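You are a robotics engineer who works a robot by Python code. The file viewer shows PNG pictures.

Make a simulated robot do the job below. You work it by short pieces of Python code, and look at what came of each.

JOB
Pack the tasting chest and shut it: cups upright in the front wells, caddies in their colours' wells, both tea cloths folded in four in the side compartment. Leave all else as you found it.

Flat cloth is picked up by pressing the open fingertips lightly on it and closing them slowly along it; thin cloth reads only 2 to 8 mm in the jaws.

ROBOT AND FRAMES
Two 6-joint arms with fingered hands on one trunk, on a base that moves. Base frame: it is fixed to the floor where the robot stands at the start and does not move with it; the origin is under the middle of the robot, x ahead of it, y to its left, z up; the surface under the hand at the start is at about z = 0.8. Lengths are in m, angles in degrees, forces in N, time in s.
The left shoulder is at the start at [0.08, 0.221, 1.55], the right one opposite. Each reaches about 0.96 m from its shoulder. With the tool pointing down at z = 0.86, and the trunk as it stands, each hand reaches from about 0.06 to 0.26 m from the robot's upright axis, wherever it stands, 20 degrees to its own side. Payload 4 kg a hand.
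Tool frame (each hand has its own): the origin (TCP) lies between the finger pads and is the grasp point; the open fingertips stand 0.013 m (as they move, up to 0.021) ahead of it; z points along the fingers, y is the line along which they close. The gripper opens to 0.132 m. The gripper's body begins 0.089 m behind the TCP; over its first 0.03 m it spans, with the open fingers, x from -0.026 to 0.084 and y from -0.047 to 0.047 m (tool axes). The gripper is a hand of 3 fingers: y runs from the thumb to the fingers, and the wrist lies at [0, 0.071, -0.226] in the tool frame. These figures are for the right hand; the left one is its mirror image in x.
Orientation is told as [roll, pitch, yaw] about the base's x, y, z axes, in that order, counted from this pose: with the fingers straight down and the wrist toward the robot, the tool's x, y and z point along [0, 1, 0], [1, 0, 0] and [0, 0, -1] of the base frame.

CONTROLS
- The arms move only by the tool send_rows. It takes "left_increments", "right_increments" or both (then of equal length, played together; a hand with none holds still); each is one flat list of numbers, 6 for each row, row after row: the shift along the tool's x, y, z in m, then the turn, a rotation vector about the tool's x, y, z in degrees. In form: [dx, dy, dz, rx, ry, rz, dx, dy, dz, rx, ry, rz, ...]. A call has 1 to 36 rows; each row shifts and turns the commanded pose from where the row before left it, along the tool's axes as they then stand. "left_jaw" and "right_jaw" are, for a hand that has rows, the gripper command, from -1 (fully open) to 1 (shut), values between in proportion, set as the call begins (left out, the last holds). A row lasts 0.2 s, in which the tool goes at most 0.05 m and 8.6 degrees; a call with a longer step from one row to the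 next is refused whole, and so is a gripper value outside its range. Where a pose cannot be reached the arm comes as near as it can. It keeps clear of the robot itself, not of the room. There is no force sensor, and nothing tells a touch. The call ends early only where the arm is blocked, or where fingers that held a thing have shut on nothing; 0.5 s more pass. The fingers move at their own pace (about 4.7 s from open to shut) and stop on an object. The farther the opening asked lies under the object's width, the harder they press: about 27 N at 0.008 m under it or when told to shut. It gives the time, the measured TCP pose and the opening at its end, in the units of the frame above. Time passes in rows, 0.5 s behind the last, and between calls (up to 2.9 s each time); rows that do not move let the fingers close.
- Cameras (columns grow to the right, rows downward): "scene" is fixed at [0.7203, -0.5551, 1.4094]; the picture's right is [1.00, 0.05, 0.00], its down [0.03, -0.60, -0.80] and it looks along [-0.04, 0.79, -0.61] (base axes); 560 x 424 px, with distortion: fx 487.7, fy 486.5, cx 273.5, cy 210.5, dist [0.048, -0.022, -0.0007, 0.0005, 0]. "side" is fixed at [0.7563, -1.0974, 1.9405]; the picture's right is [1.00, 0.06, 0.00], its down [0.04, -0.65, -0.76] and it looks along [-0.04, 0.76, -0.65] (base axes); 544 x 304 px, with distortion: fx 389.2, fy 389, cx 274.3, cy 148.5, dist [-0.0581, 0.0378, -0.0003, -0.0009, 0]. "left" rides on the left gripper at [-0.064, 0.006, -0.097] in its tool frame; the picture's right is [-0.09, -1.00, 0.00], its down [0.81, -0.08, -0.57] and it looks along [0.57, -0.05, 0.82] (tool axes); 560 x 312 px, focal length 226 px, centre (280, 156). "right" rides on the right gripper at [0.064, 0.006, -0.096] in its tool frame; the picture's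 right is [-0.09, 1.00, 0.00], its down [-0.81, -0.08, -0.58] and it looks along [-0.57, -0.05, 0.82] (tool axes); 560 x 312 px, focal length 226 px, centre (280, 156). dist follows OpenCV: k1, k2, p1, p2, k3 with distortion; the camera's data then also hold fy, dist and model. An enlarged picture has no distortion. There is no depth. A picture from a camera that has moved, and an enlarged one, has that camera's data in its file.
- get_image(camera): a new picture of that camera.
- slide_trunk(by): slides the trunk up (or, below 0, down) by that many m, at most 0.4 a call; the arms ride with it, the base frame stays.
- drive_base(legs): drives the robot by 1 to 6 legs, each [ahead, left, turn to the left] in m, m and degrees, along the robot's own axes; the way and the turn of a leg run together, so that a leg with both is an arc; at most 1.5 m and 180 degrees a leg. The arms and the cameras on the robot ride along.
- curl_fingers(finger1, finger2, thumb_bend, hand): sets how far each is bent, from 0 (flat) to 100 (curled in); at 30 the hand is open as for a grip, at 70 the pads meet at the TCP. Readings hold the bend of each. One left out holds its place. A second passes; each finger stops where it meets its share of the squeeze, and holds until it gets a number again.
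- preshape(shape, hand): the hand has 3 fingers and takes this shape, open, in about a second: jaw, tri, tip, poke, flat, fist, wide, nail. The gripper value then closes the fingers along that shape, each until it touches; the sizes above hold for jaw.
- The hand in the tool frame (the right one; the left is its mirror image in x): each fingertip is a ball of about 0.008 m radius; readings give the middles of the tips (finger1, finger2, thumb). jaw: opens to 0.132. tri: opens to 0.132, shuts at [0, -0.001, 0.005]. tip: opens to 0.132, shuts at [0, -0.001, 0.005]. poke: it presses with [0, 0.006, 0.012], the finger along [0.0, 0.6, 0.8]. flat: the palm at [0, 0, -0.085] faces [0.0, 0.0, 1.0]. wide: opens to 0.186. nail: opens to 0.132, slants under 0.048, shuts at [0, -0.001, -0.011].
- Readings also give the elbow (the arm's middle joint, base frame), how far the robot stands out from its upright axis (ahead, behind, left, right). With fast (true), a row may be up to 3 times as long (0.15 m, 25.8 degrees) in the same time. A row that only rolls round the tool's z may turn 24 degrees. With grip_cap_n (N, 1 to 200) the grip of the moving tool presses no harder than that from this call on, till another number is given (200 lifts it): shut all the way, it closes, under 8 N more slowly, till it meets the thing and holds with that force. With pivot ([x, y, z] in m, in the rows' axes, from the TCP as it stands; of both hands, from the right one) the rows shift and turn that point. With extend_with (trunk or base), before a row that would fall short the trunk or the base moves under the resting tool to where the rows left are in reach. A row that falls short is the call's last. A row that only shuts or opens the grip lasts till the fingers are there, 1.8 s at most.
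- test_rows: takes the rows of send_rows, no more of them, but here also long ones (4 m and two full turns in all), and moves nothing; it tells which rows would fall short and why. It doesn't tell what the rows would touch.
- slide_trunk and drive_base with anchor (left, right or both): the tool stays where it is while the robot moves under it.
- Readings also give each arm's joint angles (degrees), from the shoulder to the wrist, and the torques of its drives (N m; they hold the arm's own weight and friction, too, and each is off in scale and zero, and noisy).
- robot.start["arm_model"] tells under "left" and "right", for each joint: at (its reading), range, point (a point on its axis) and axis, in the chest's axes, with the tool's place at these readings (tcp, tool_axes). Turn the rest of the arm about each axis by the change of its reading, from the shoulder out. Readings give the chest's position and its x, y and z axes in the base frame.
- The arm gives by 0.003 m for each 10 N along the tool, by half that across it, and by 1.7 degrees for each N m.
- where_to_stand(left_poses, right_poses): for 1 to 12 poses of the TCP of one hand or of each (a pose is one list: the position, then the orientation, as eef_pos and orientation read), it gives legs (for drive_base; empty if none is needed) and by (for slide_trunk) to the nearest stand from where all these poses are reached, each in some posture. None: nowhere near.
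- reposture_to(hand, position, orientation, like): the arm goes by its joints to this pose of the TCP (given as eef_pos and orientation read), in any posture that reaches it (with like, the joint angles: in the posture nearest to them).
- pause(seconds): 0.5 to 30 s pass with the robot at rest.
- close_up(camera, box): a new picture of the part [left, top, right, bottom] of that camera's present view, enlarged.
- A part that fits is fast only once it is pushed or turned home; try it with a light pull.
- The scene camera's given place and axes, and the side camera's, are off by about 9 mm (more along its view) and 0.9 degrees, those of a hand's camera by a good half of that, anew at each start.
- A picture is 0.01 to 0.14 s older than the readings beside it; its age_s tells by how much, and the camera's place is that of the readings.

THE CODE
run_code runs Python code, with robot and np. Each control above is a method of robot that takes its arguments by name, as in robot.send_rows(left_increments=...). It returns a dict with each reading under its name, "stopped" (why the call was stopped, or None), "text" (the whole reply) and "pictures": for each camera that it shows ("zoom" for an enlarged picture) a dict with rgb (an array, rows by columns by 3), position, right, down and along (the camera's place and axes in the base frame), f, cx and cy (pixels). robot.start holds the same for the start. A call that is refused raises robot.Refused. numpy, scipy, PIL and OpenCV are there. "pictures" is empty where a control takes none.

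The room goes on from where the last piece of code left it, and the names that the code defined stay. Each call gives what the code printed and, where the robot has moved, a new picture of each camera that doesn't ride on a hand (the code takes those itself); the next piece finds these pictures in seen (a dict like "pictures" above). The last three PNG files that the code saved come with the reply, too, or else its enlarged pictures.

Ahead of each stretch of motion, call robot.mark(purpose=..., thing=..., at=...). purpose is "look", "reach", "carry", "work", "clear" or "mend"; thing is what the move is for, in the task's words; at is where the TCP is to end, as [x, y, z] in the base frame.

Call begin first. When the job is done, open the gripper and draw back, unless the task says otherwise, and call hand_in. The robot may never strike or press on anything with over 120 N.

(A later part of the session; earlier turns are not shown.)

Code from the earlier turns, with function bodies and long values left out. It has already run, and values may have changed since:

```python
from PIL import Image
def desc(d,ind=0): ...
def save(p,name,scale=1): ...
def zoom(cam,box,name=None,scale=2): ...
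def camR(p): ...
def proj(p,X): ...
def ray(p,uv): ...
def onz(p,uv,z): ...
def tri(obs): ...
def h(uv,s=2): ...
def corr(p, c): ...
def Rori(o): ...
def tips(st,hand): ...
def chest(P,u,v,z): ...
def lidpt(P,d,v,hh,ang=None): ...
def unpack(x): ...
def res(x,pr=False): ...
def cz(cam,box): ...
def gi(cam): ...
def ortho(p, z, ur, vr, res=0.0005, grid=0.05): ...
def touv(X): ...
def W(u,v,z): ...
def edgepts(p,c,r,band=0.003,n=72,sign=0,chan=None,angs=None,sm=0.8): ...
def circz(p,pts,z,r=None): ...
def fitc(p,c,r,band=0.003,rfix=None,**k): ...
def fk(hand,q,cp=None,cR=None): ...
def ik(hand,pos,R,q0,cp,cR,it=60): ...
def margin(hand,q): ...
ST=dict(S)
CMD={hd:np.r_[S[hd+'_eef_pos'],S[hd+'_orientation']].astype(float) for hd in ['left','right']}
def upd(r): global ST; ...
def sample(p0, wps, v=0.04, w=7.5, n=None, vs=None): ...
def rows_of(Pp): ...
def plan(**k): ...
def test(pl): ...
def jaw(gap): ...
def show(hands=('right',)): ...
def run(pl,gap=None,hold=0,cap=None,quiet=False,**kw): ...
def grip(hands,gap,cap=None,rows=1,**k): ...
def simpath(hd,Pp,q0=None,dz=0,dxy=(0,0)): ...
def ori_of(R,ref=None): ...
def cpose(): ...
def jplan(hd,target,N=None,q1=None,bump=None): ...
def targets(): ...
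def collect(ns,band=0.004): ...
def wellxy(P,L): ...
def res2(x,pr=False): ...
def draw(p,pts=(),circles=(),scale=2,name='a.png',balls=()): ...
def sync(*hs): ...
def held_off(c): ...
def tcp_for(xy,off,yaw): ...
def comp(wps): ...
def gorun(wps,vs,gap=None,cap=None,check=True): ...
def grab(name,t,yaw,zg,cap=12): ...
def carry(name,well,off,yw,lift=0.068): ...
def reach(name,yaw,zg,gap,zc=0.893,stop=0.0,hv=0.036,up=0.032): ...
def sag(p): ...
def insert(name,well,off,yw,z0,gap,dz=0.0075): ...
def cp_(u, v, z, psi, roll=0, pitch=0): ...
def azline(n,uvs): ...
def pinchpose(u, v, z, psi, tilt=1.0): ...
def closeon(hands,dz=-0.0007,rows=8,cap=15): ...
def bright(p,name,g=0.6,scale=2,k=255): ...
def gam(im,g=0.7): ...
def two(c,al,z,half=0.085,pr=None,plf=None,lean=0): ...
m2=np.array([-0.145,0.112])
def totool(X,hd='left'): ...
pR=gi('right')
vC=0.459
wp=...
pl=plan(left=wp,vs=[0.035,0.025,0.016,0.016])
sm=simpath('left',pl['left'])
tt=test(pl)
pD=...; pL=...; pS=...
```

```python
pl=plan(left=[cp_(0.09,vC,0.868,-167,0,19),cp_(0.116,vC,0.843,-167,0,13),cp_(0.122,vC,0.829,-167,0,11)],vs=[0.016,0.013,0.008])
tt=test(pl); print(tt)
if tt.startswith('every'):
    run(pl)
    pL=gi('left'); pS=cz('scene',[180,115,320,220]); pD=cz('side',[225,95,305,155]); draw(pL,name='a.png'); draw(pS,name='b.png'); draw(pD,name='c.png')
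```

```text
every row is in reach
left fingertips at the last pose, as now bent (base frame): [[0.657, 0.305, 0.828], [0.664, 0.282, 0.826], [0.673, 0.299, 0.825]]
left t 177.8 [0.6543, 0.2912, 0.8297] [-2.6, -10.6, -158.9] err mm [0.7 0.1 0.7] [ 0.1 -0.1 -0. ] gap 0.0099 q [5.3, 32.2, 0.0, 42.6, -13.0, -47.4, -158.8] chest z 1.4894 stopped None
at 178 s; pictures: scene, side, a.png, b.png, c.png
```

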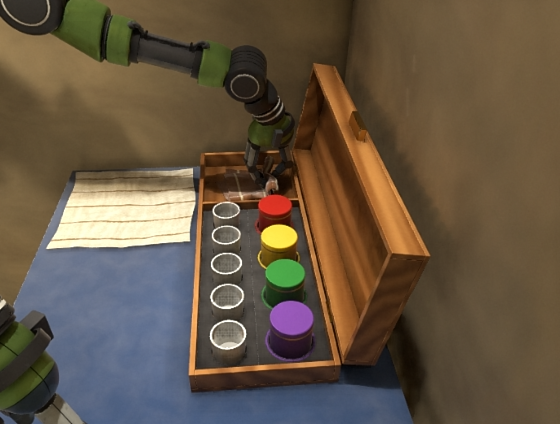

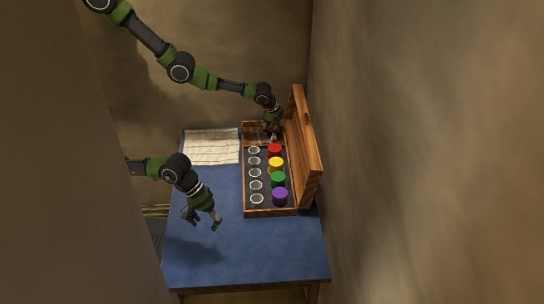

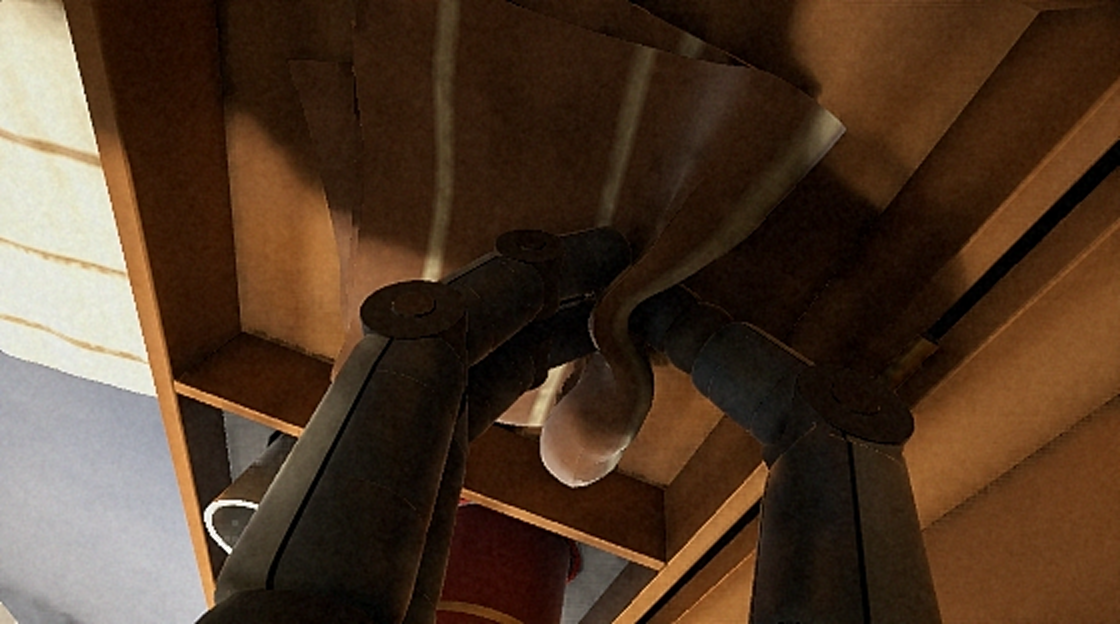

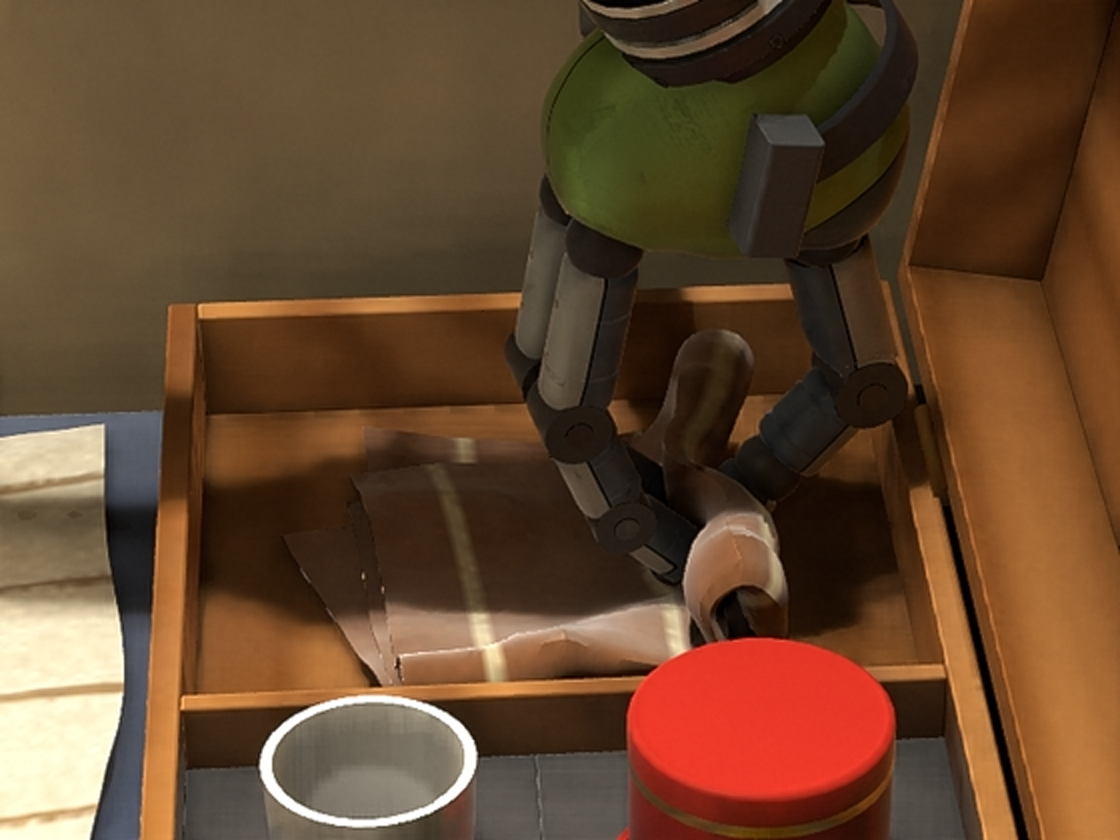

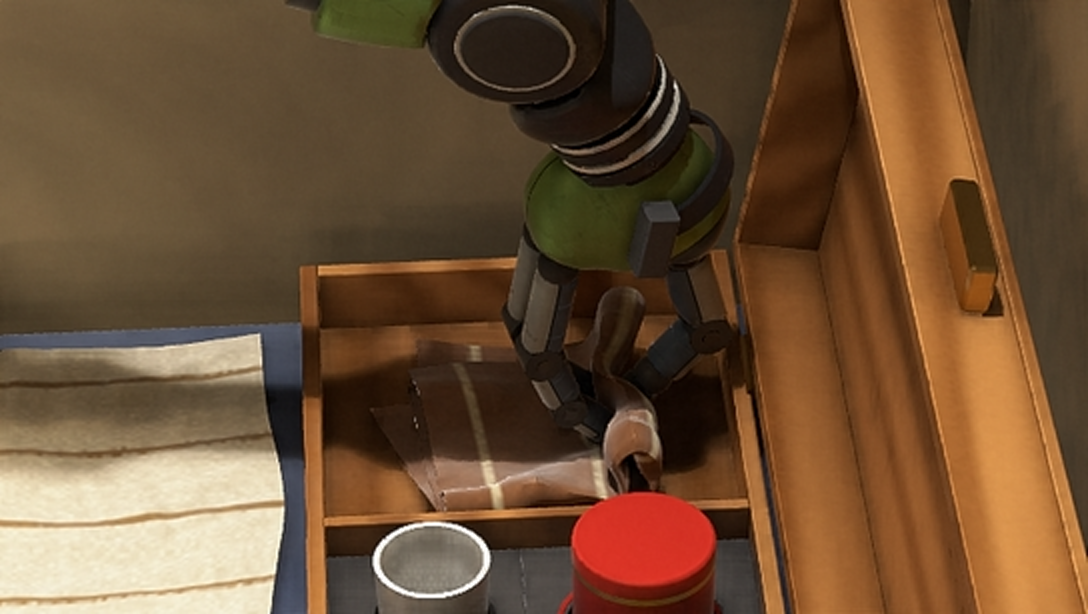

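```python
robot.mark(purpose='clear',thing='brown tea cloth',at=cp_(0.125,vC,0.9,-167)[:3].tolist())
a=CMD['left'].copy(); b=cp_(0.126,vC,0.833,-167,0,9)
run({'left':np.vstack([np.linspace(a,b,4),[b]*6])},gap=0.056)
pL=gi('left'); pS=cz('scene',[180,115,320,220]); draw(pL,name='a.png'); draw(pS,name='b.png')
```

```text
left t 179.7 [0.6584, 0.2923, 0.8334] [-2.0, -8.9, -159.0] err mm [0.9 0.6 0.4] [-0.1  0.1 -0. ] gap 0.0558 q [5.4, 30.9, 0.0, 45.3, -13.0, -47.0, -158.8] chest z 1.4894 stopped None
at 180 s; pictures: scene, side, a.png, b.png
```

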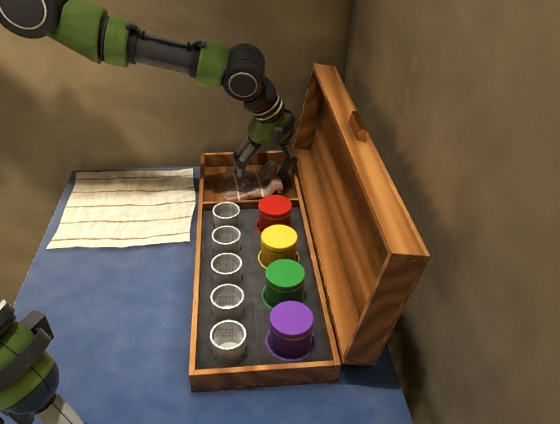

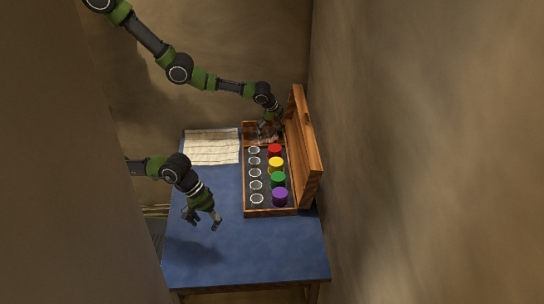

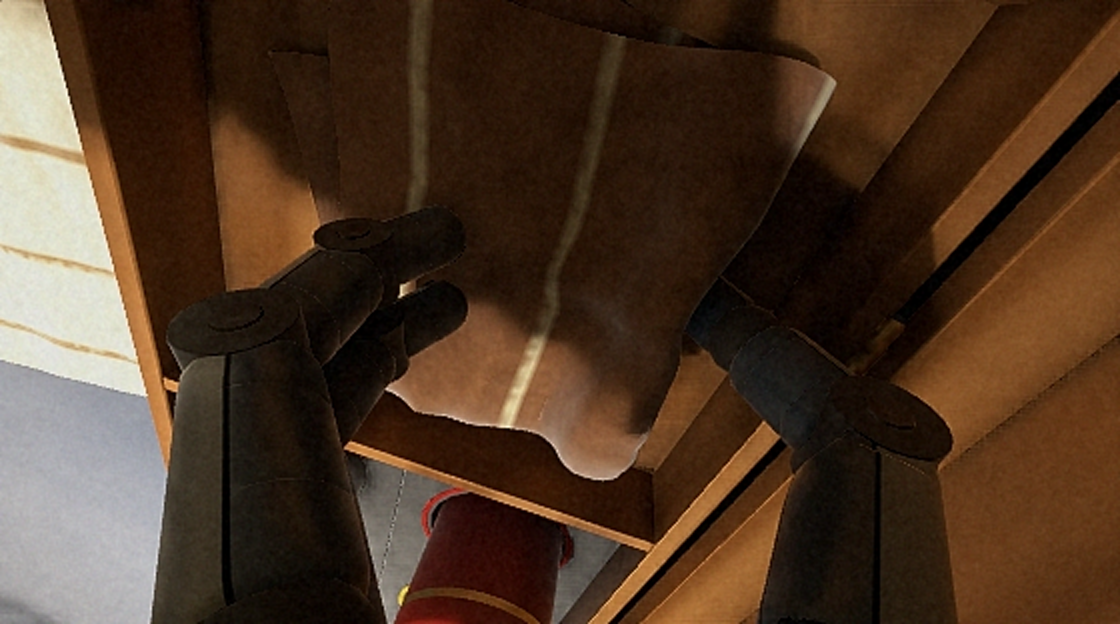

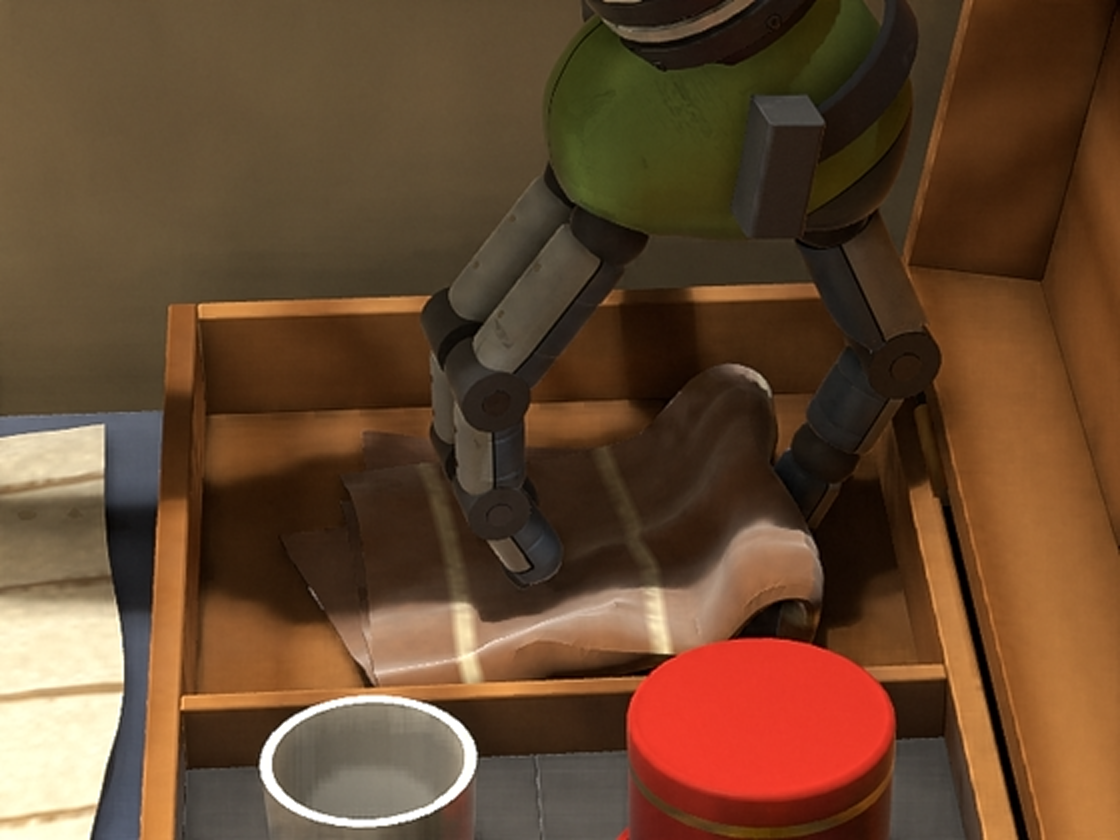

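```python
RW=(-0.146,0.339); LW=(-0.147,0.505)
def two2(c,al,z,lean=0,half=0.083): return two(c,al,z,half=half,pr=185-al,plf=-167-al,lean=lean)
for al2,c2 in [(12,(-0.153,0.34)),(15,(-0.153,0.32))]:
    d2=np.array([np.cos(np.radians(al2)),-np.sin(np.radians(al2))]); c2=np.array(c2)
    w=[two2((-0.1465,0.422),0,0.815),two2((-0.1465,0.42),0,0.9),two2((-0.18,0.39),al2/2,0.94),two2(c2-0.078*d2,al2,0.935),two2(c2+0.052*d2,al2,0.822,10)]
    for i,hd in enumerate(['right','left']):
        sm=simpath(hd,[x[i] for x in w for _ in range(3)])[2::3]; print(hd,sm[:,-2].round(0),sm[:,-1].max().round(1))
    sm=simpath('left',[cp_(*c2,z,a) for z,a in [(0.812,-90-al2),(0.86,-90-al2),(0.9,-93-al2),(0.95,-112-al2),(0.97,-150)] for _ in range(3)])[2::3]; print('fold 2',sm[:,-2].round(0),sm[:,-1].round(1))
run(plan(left=[cp_(0.146,vC,0.856,-167,0,6),cp_(0.14,vC,0.885,-167,0,3),cp_(0.07,vC+0.005,0.905,-167,0,0)],vs=[0.011,0.018,0.03]),gap=0.05)
pL=gi('left'); pS=cz('scene',[180,115,320,220]); draw(pL,name='a.png'); draw(pS,name='b.png'); draw(cz('side',[225,95,305,155]),name='c.png')
```

```text
right [44. 36. 38. 33. 36.] 0.1
left [4. 2. 1. 5. 6.] 0.1
fold 2 [16. 10.  6. 12. 25.] [0.1 0.  0.  0.  0. ]
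right [44. 36. 37. 32. 37.] 0.1
left [4. 2. 0. 6. 6.] 7.0
fold 2 [16. 10.  6. 12. 23.] [0.1 0.  0.  0.  0. ]
left t 182.1 [0.6024, 0.2892, 0.9056] [-0.1, -0.1, -159.1] err mm [1.  0.3 0.6] [0.1 0.1 0. ] gap 0.049 q [5.4, 11.5, 0.0, 85.4, -11.7, -58.4, -161.9] chest z 1.4894 stopped None
at 182 s; pictures: scene, side, a.png, b.png, c.png
```

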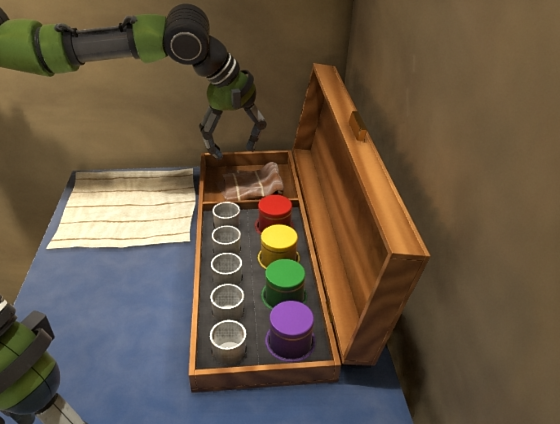

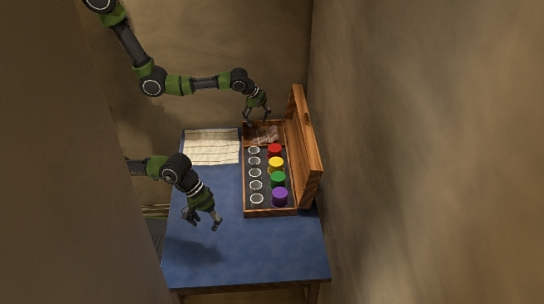

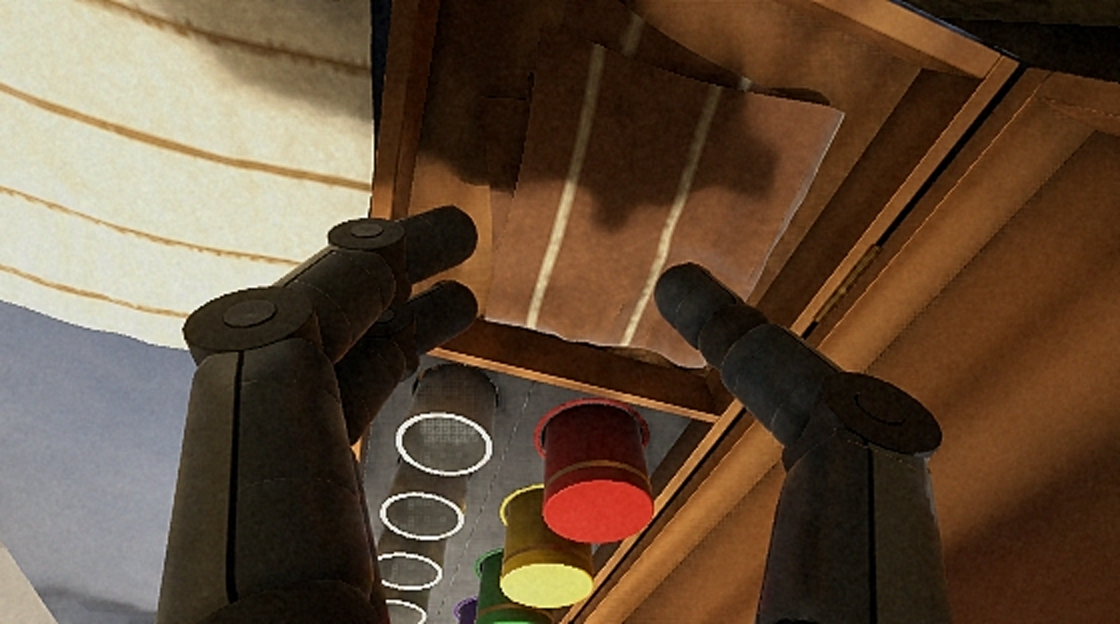

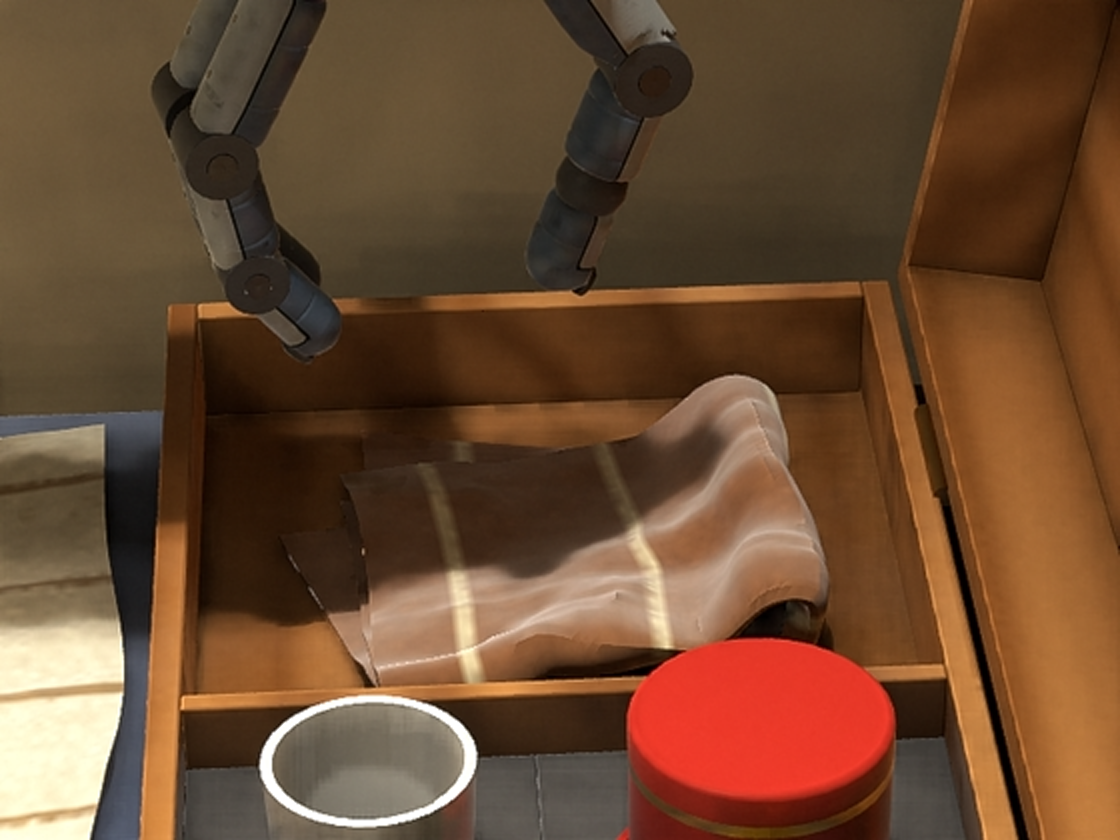

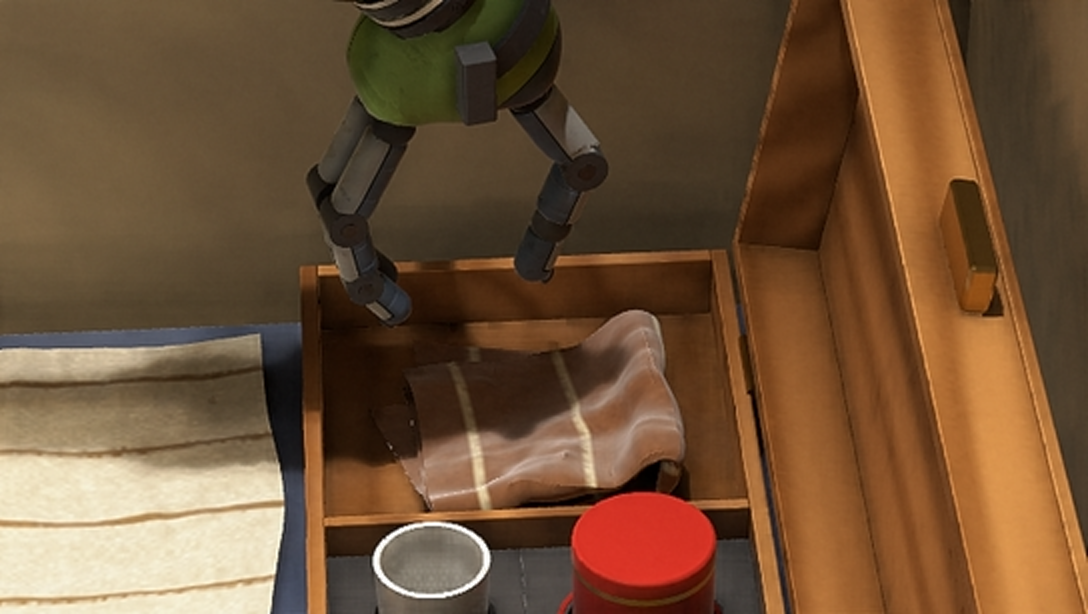

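```python
pD=cz('side',[225,95,305,155]); pL3=cz('left',[225,0,435,190]); bright(pL3,'a.png',0.55,k=320)
for nm,ob in {'fold far':[(pS,(745,380)),(pD,(640,312)),(pL,(843,112))],'fold near':[(pS,(800,585)),(pD,(670,452)),(pL,(700,367))],'top corner':[(pS,(342,475)),(pD,(405,369)),(pL,(545,20))],'inner':[(pS,(280,535)),(pD,(371,408)),(pL,(490,97))],'stripe2 far':[(pS,(603,446)),(pD,(556,353)),(pL,(715,88))],'stripe1 far':[(pS,(428,464)),(pD,(457,364)),(pL,(598,44))]}.items():
    X,e=tri([(p,h(uv)) for p,uv in ob]); print(nm,touv(X),round(X[2],4),e)
Image.fromarray(np.hstack([gam(ortho(p,0.815,(-0.01,0.21),(0.36,0.57),0.0004,0.02),0.55) for p in (pL,pS)])).save('b.png')
```

```text
fold far [0.1572 0.5264] 0.8289 [array([ 1.5, -2. ]), array([ 1.2, -0.4]), array([-3.7, -0.4])]
fold near [0.1601 0.4073] 0.8423 [array([ 1.7, -0.4]), array([ 0.3, -0.6]), array([-1.3, -0.4])]
top corner [0.0458 0.5182] 0.8072 [array([ 0.7, -0.1]), array([-0.5,  0.1]), array([0.1, 0. ])]
inner [0.0304 0.4863] 0.81 [array([ 2.8, -0.5]), array([0.7, 0.4]), array([-2.6, -1. ])]
stripe2 far [0.1165 0.5184] 0.8128 [array([-0.6,  0.4]), array([ 0. , -0.1]), array([0.4, 0.1])]
stripe1 far [0.0688 0.5174] 0.8097 [array([-0.1,  0.6]), array([-1.7, -0.1]), array([2. , 0.7])]
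at 182 s; pictures: a.png, b.png
```

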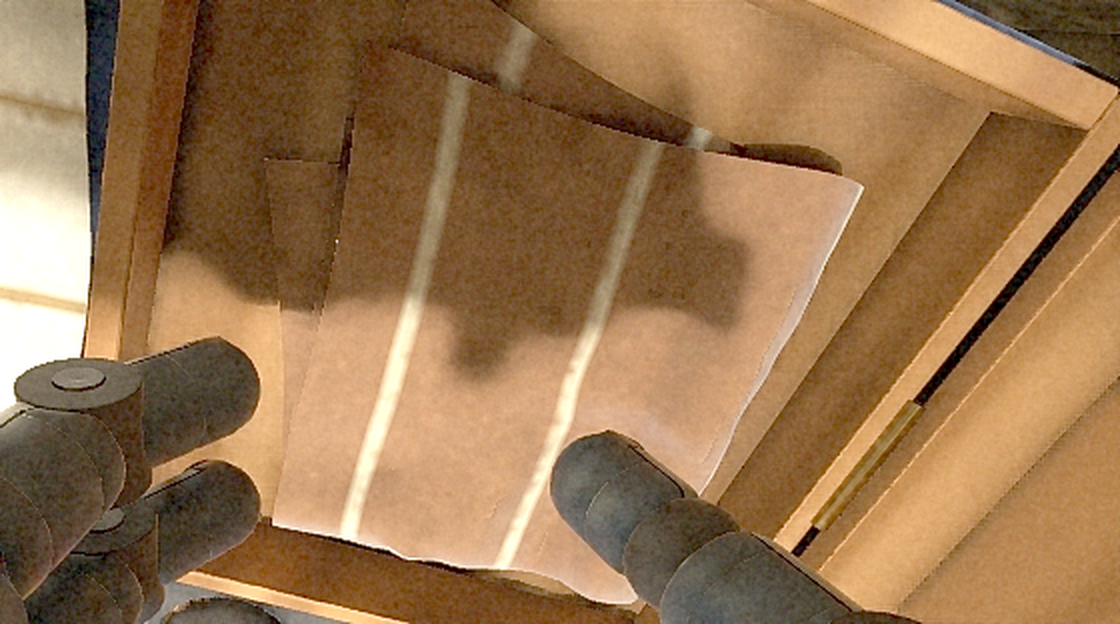

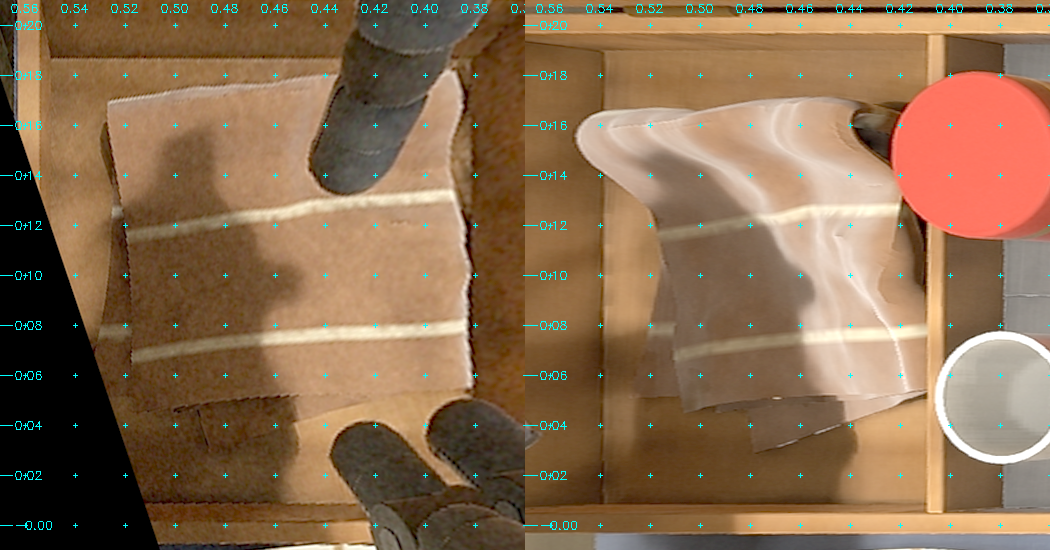

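```python
sync('left','right')
pl=plan(right=[cp_(-0.135,0.1,0.925,168),pinchpose(RW[0],RW[1]-0.04,0.875,182,0.6),pinchpose(*RW,0.84,184,0.6),pinchpose(*RW,0.828,184,0.6)],left=[cp_(-0.03,0.48,0.905,-166),pinchpose(LW[0]+0.02,LW[1]-0.003,0.875,-164,0.6),pinchpose(*LW,0.84,-164,0.6),pinchpose(*LW,0.828,-164,0.6)],vs=[0.047,0.047,0.03,0.015])
for hd in pl: sm=simpath(hd,pl[hd]); print(hd,sm[:,-2].round(0),sm[:,-1].max())
tt=test(pl); print(tt)
if tt.startswith('every'):
    robot.mark(purpose='reach',thing='white tea cloth',at=pinchpose(*RW,0.812,184)[:3].tolist())
    run(pl,gap=0.05)
    pL=gi('left'); pR=gi('right'); draw(pL,name='a.png'); draw(pR,name='b.png')
    Image.fromarray(np.hstack([gam(ortho(p,0.803,(-0.30,0.0),(0.28,0.58),0.0005,0.02),1.0) for p in (pL,pR)])).save('c.png')
```

```text
left [10. 10. 10.  9.  9.  9.  8.  8.  8.  7.  7.  8.  8.  8.] 0.1304646248193371
right [ 1.  3.  7. 11. 16. 20. 24. 28. 31. 34. 37. 40. 43. 43.] 0.18514723701678604
every row is in reach
left fingertips at the last pose, as now bent (base frame): [[0.345, 0.298, 0.822], [0.355, 0.276, 0.822], [0.411, 0.314, 0.823]]
right fingertips at the last pose, as now bent (base frame): [[0.375, 0.117, 0.821], [0.37, 0.14, 0.821], [0.438, 0.142, 0.821]]
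left t 185.3 [0.3805, 0.3008, 0.8273] [0.3, -0.6, -156.2] err mm [-0.3  0.9 -0.7] [-0.3 -0.1 -0.1] gap 0.049 q [12.5, -20.3, 0.0, 104.9, -9.7, -45.9, -164.4] chest z 1.4894 stopped None
right t 185.3 [0.4045, 0.1364, 0.8256] [0.1, -0.6, -168.1] err mm [ 0.   0.8 -2.4] [-0.1 -0.   0. ] gap 0.0493 q [-53.2, 8.3, 0.0, 76.1, -30.2, -56.6, -128.1] chest z 1.4894 stopped None
at 185 s; pictures: scene, side, a.png, b.png, c.png
```

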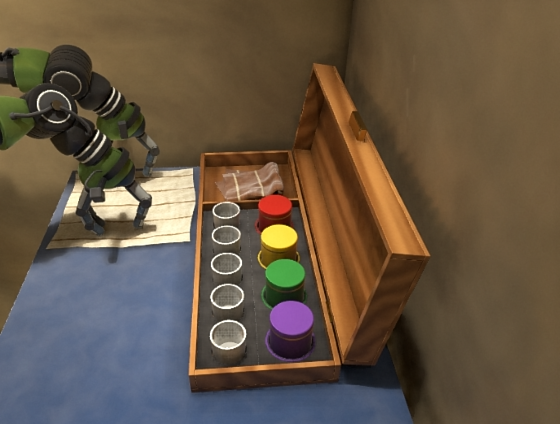

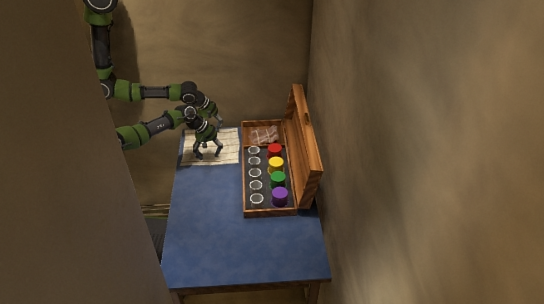

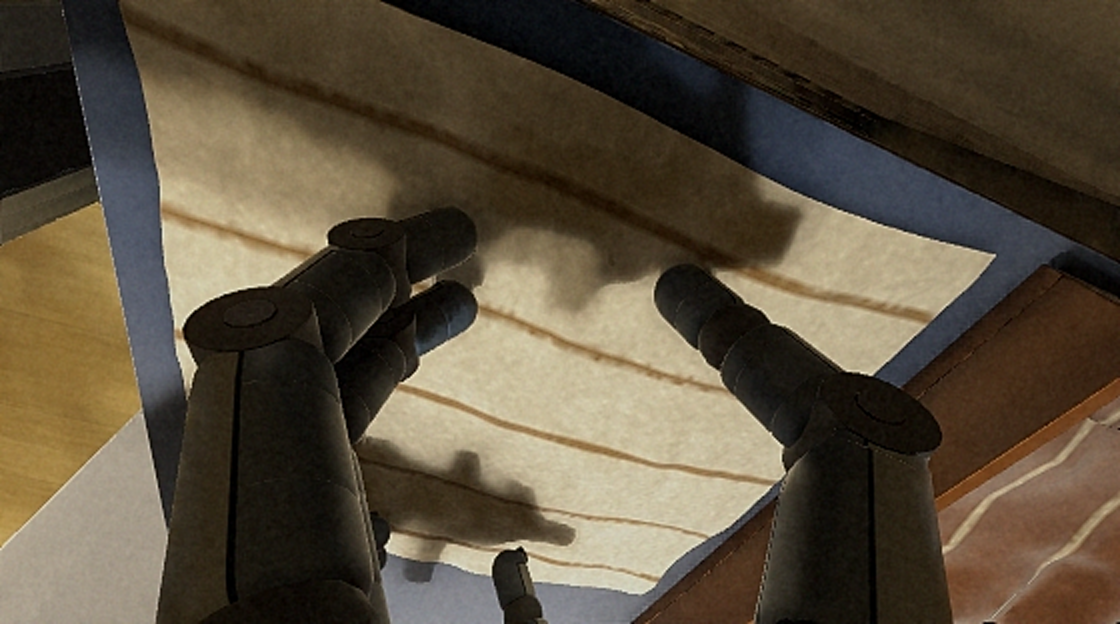

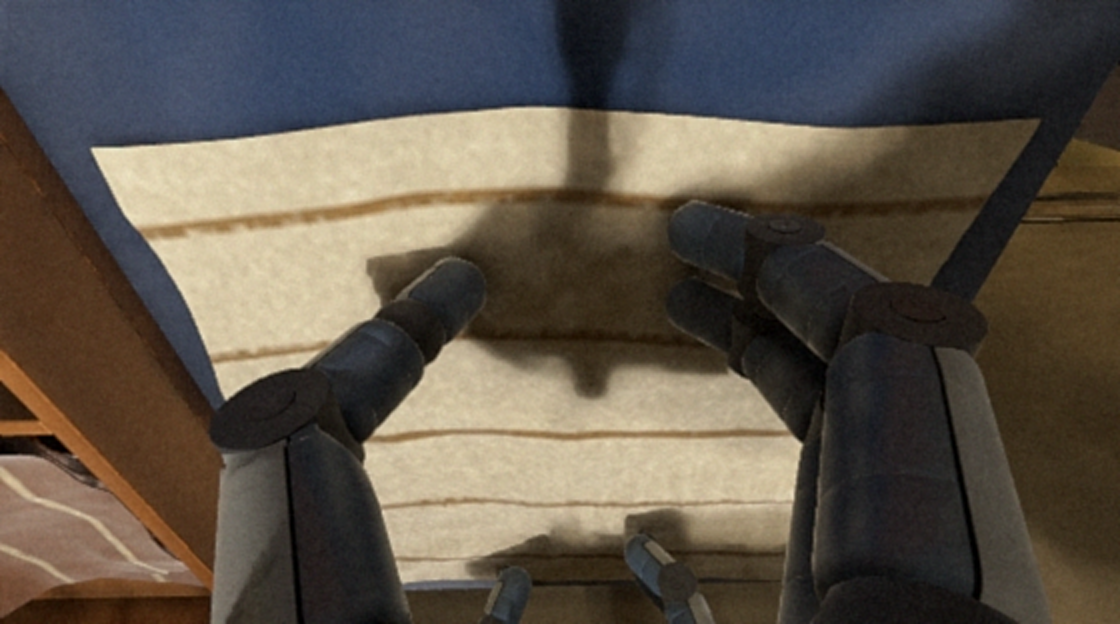

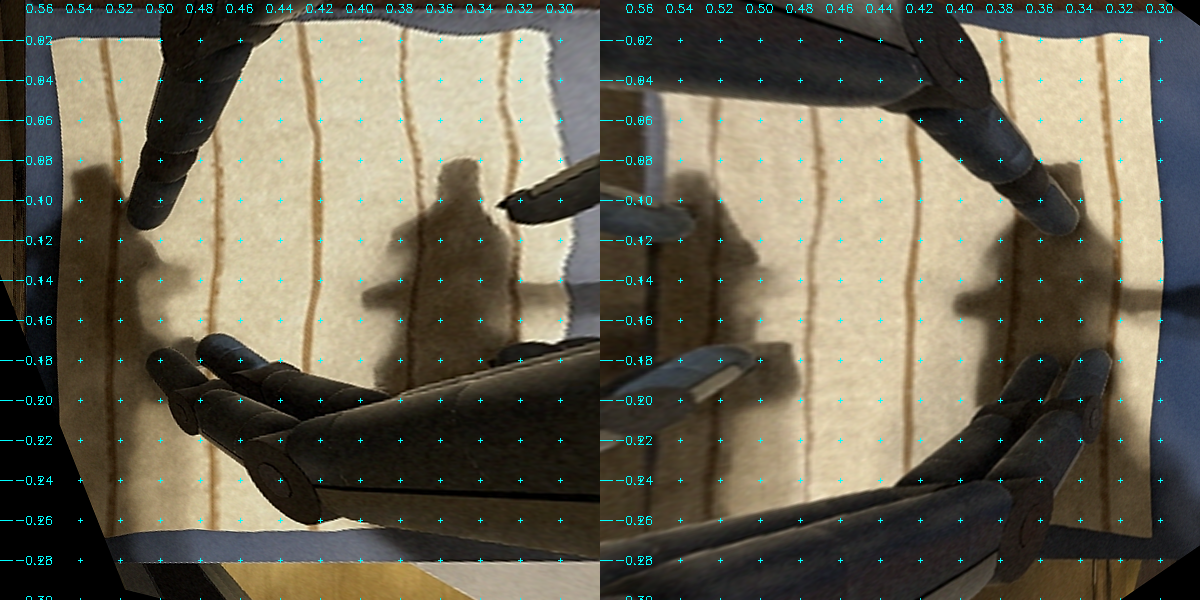

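```python
sync('left','right')
robot.mark(purpose='work',thing='white tea cloth',at=pinchpose(*RW,0.812,184)[:3].tolist())
run(plan(right=[pinchpose(*RW,0.8122,184,0.7)],left=[pinchpose(*LW,0.8113,-164,0.0)],v=0.006))
print(tips(ST,'right')[:,2],tips(ST,'left')[:,2])
closeon(['left','right'],dz=-0.0004,rows=9,cap=22)
print(ST['right_fingertips'],ST['left_fingertips'],ST['right_bend'],ST['left_bend'])
draw(gi('right'),name='a.png'); draw(gi('left'),name='b.png'); draw(cz('scene',[30,130,220,270]),name='c.png')
```

```text
left t 186.4 [0.3808, 0.3002, 0.8149] [-0.1, 0.0, -156.3] err mm [0.  0.3 3.6] [ 0.1  0.  -0.2] gap 0.0496 q [11.9, -20.0, 0.0, 102.3, -11.2, -43.5, -162.8] chest z 1.4897 stopped None
right t 186.4 [0.4047, 0.136, 0.8149] [0.0, -0.4, -168.1] err mm [0.2 0.4 2.7] [ 0.1 -0.3  0. ] gap 0.0496 q [-53.1, 8.6, 0.0, 73.6, -31.1, -54.6, -126.8] chest z 1.4897 stopped None
[0.8105 0.8103 0.8106] [0.8098 0.8093 0.8102]
left t 190.9 [0.3814, 0.2995, 0.8127] [-0.1, 0.2, -156.3] err mm [ 0.6 -0.4  1.8] [ 0.2 -0.1 -0.2] gap 0.0068 q [11.8, -20.1, 0.0, 102.0, -11.4, -42.9, -162.4] chest z 1.4894 stopped None
right t 190.9 [0.4046, 0.1357, 0.813] [0.1, -0.5, -168.1] err mm [0.1 0.1 1.2] [-0.1 -0.2  0. ] gap 0.0028 q [-53.1, 8.6, 0.0, 73.5, -31.0, -54.5, -126.8] chest z 1.4894 stopped None
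[[0.0121, -0.0005, 0.0031], [-0.012, -0.0002, 0.0029], [-0.0003, -0.0109, 0.0022]] [[-0.0115, -0.0017, 0.0033], [0.0128, -0.0021, 0.0023], [-0.0003, -0.016, 0.0014]] [73.0, 74.0, 67.0] [74.0, 74.0, 64.0]
at 191 s; pictures: scene, side, a.png, b.png, c.png
```

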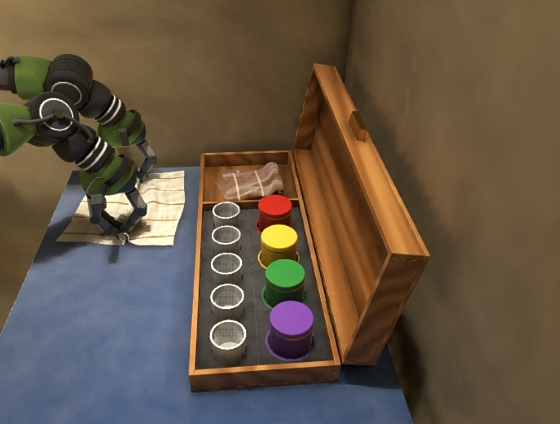

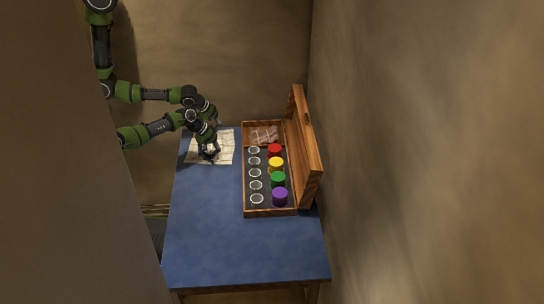

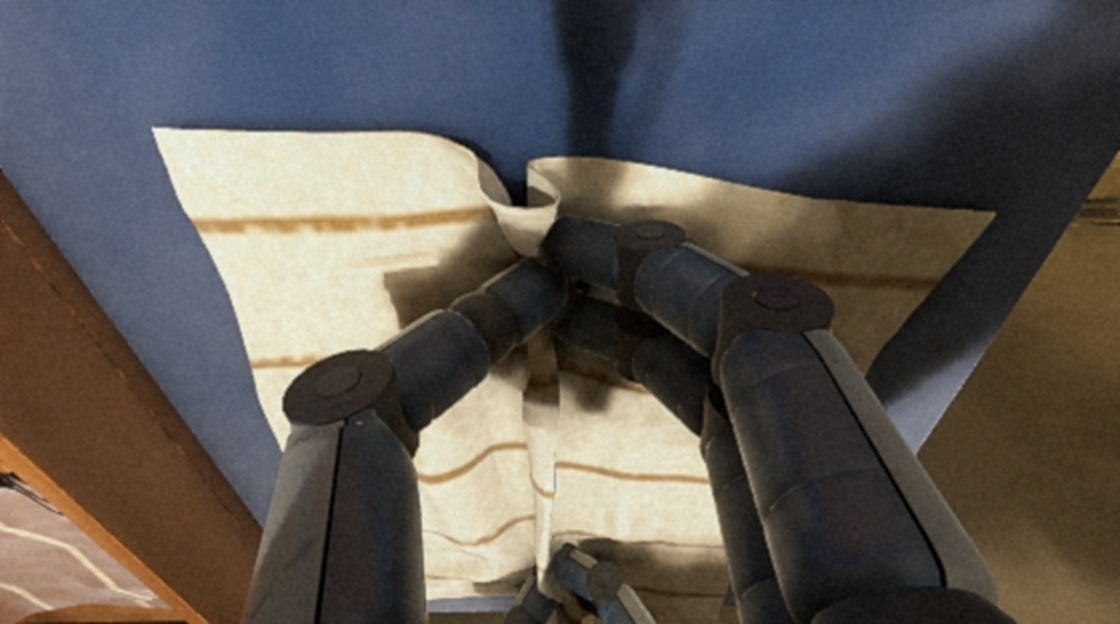

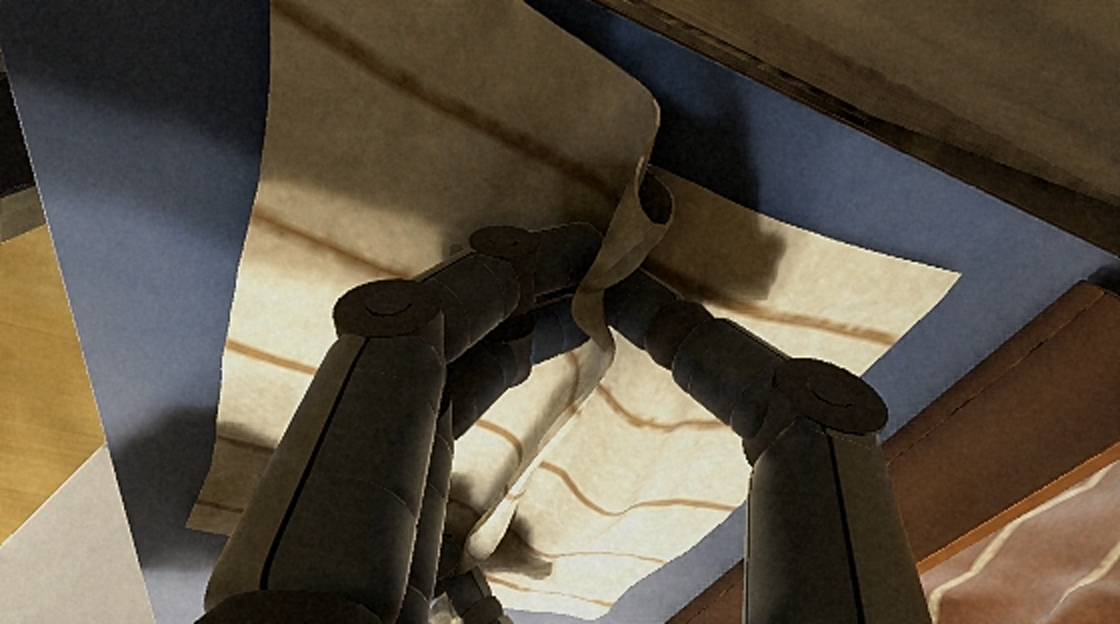

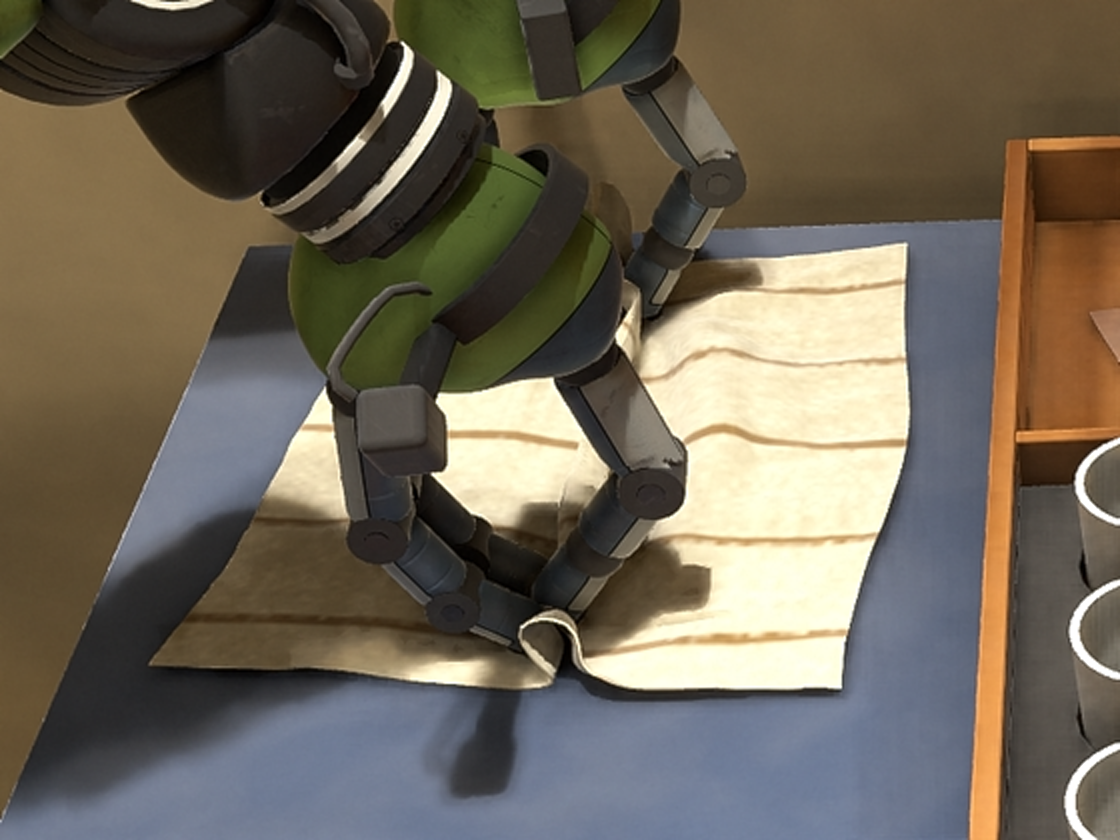

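```python
bright(cz('right',[220,70,350,210]),'a.png',0.6,k=290); bright(cz('scene',[95,205,155,255]),'b.png',0.8)
pL=gi('left'); pR=gi('right'); pS=cz('scene',[30,130,220,270])
Image.fromarray(np.hstack([gam(ortho(p,0.803,(-0.30,0.0),(0.28,0.58),0.0005,0.02),1.0) for p in (pL,pR)])).save('c.png')
print(touv(tips(ST,'right')),touv(tips(ST,'left')))
```

```text
[[-0.1446  0.3271]
 [-0.1465  0.3511]
 [-0.135   0.3402]] [[-0.1479  0.5161]
 [-0.1409  0.4928]
 [-0.1311  0.5092]]
at 191 s; pictures: a.png, b.png, c.png
```

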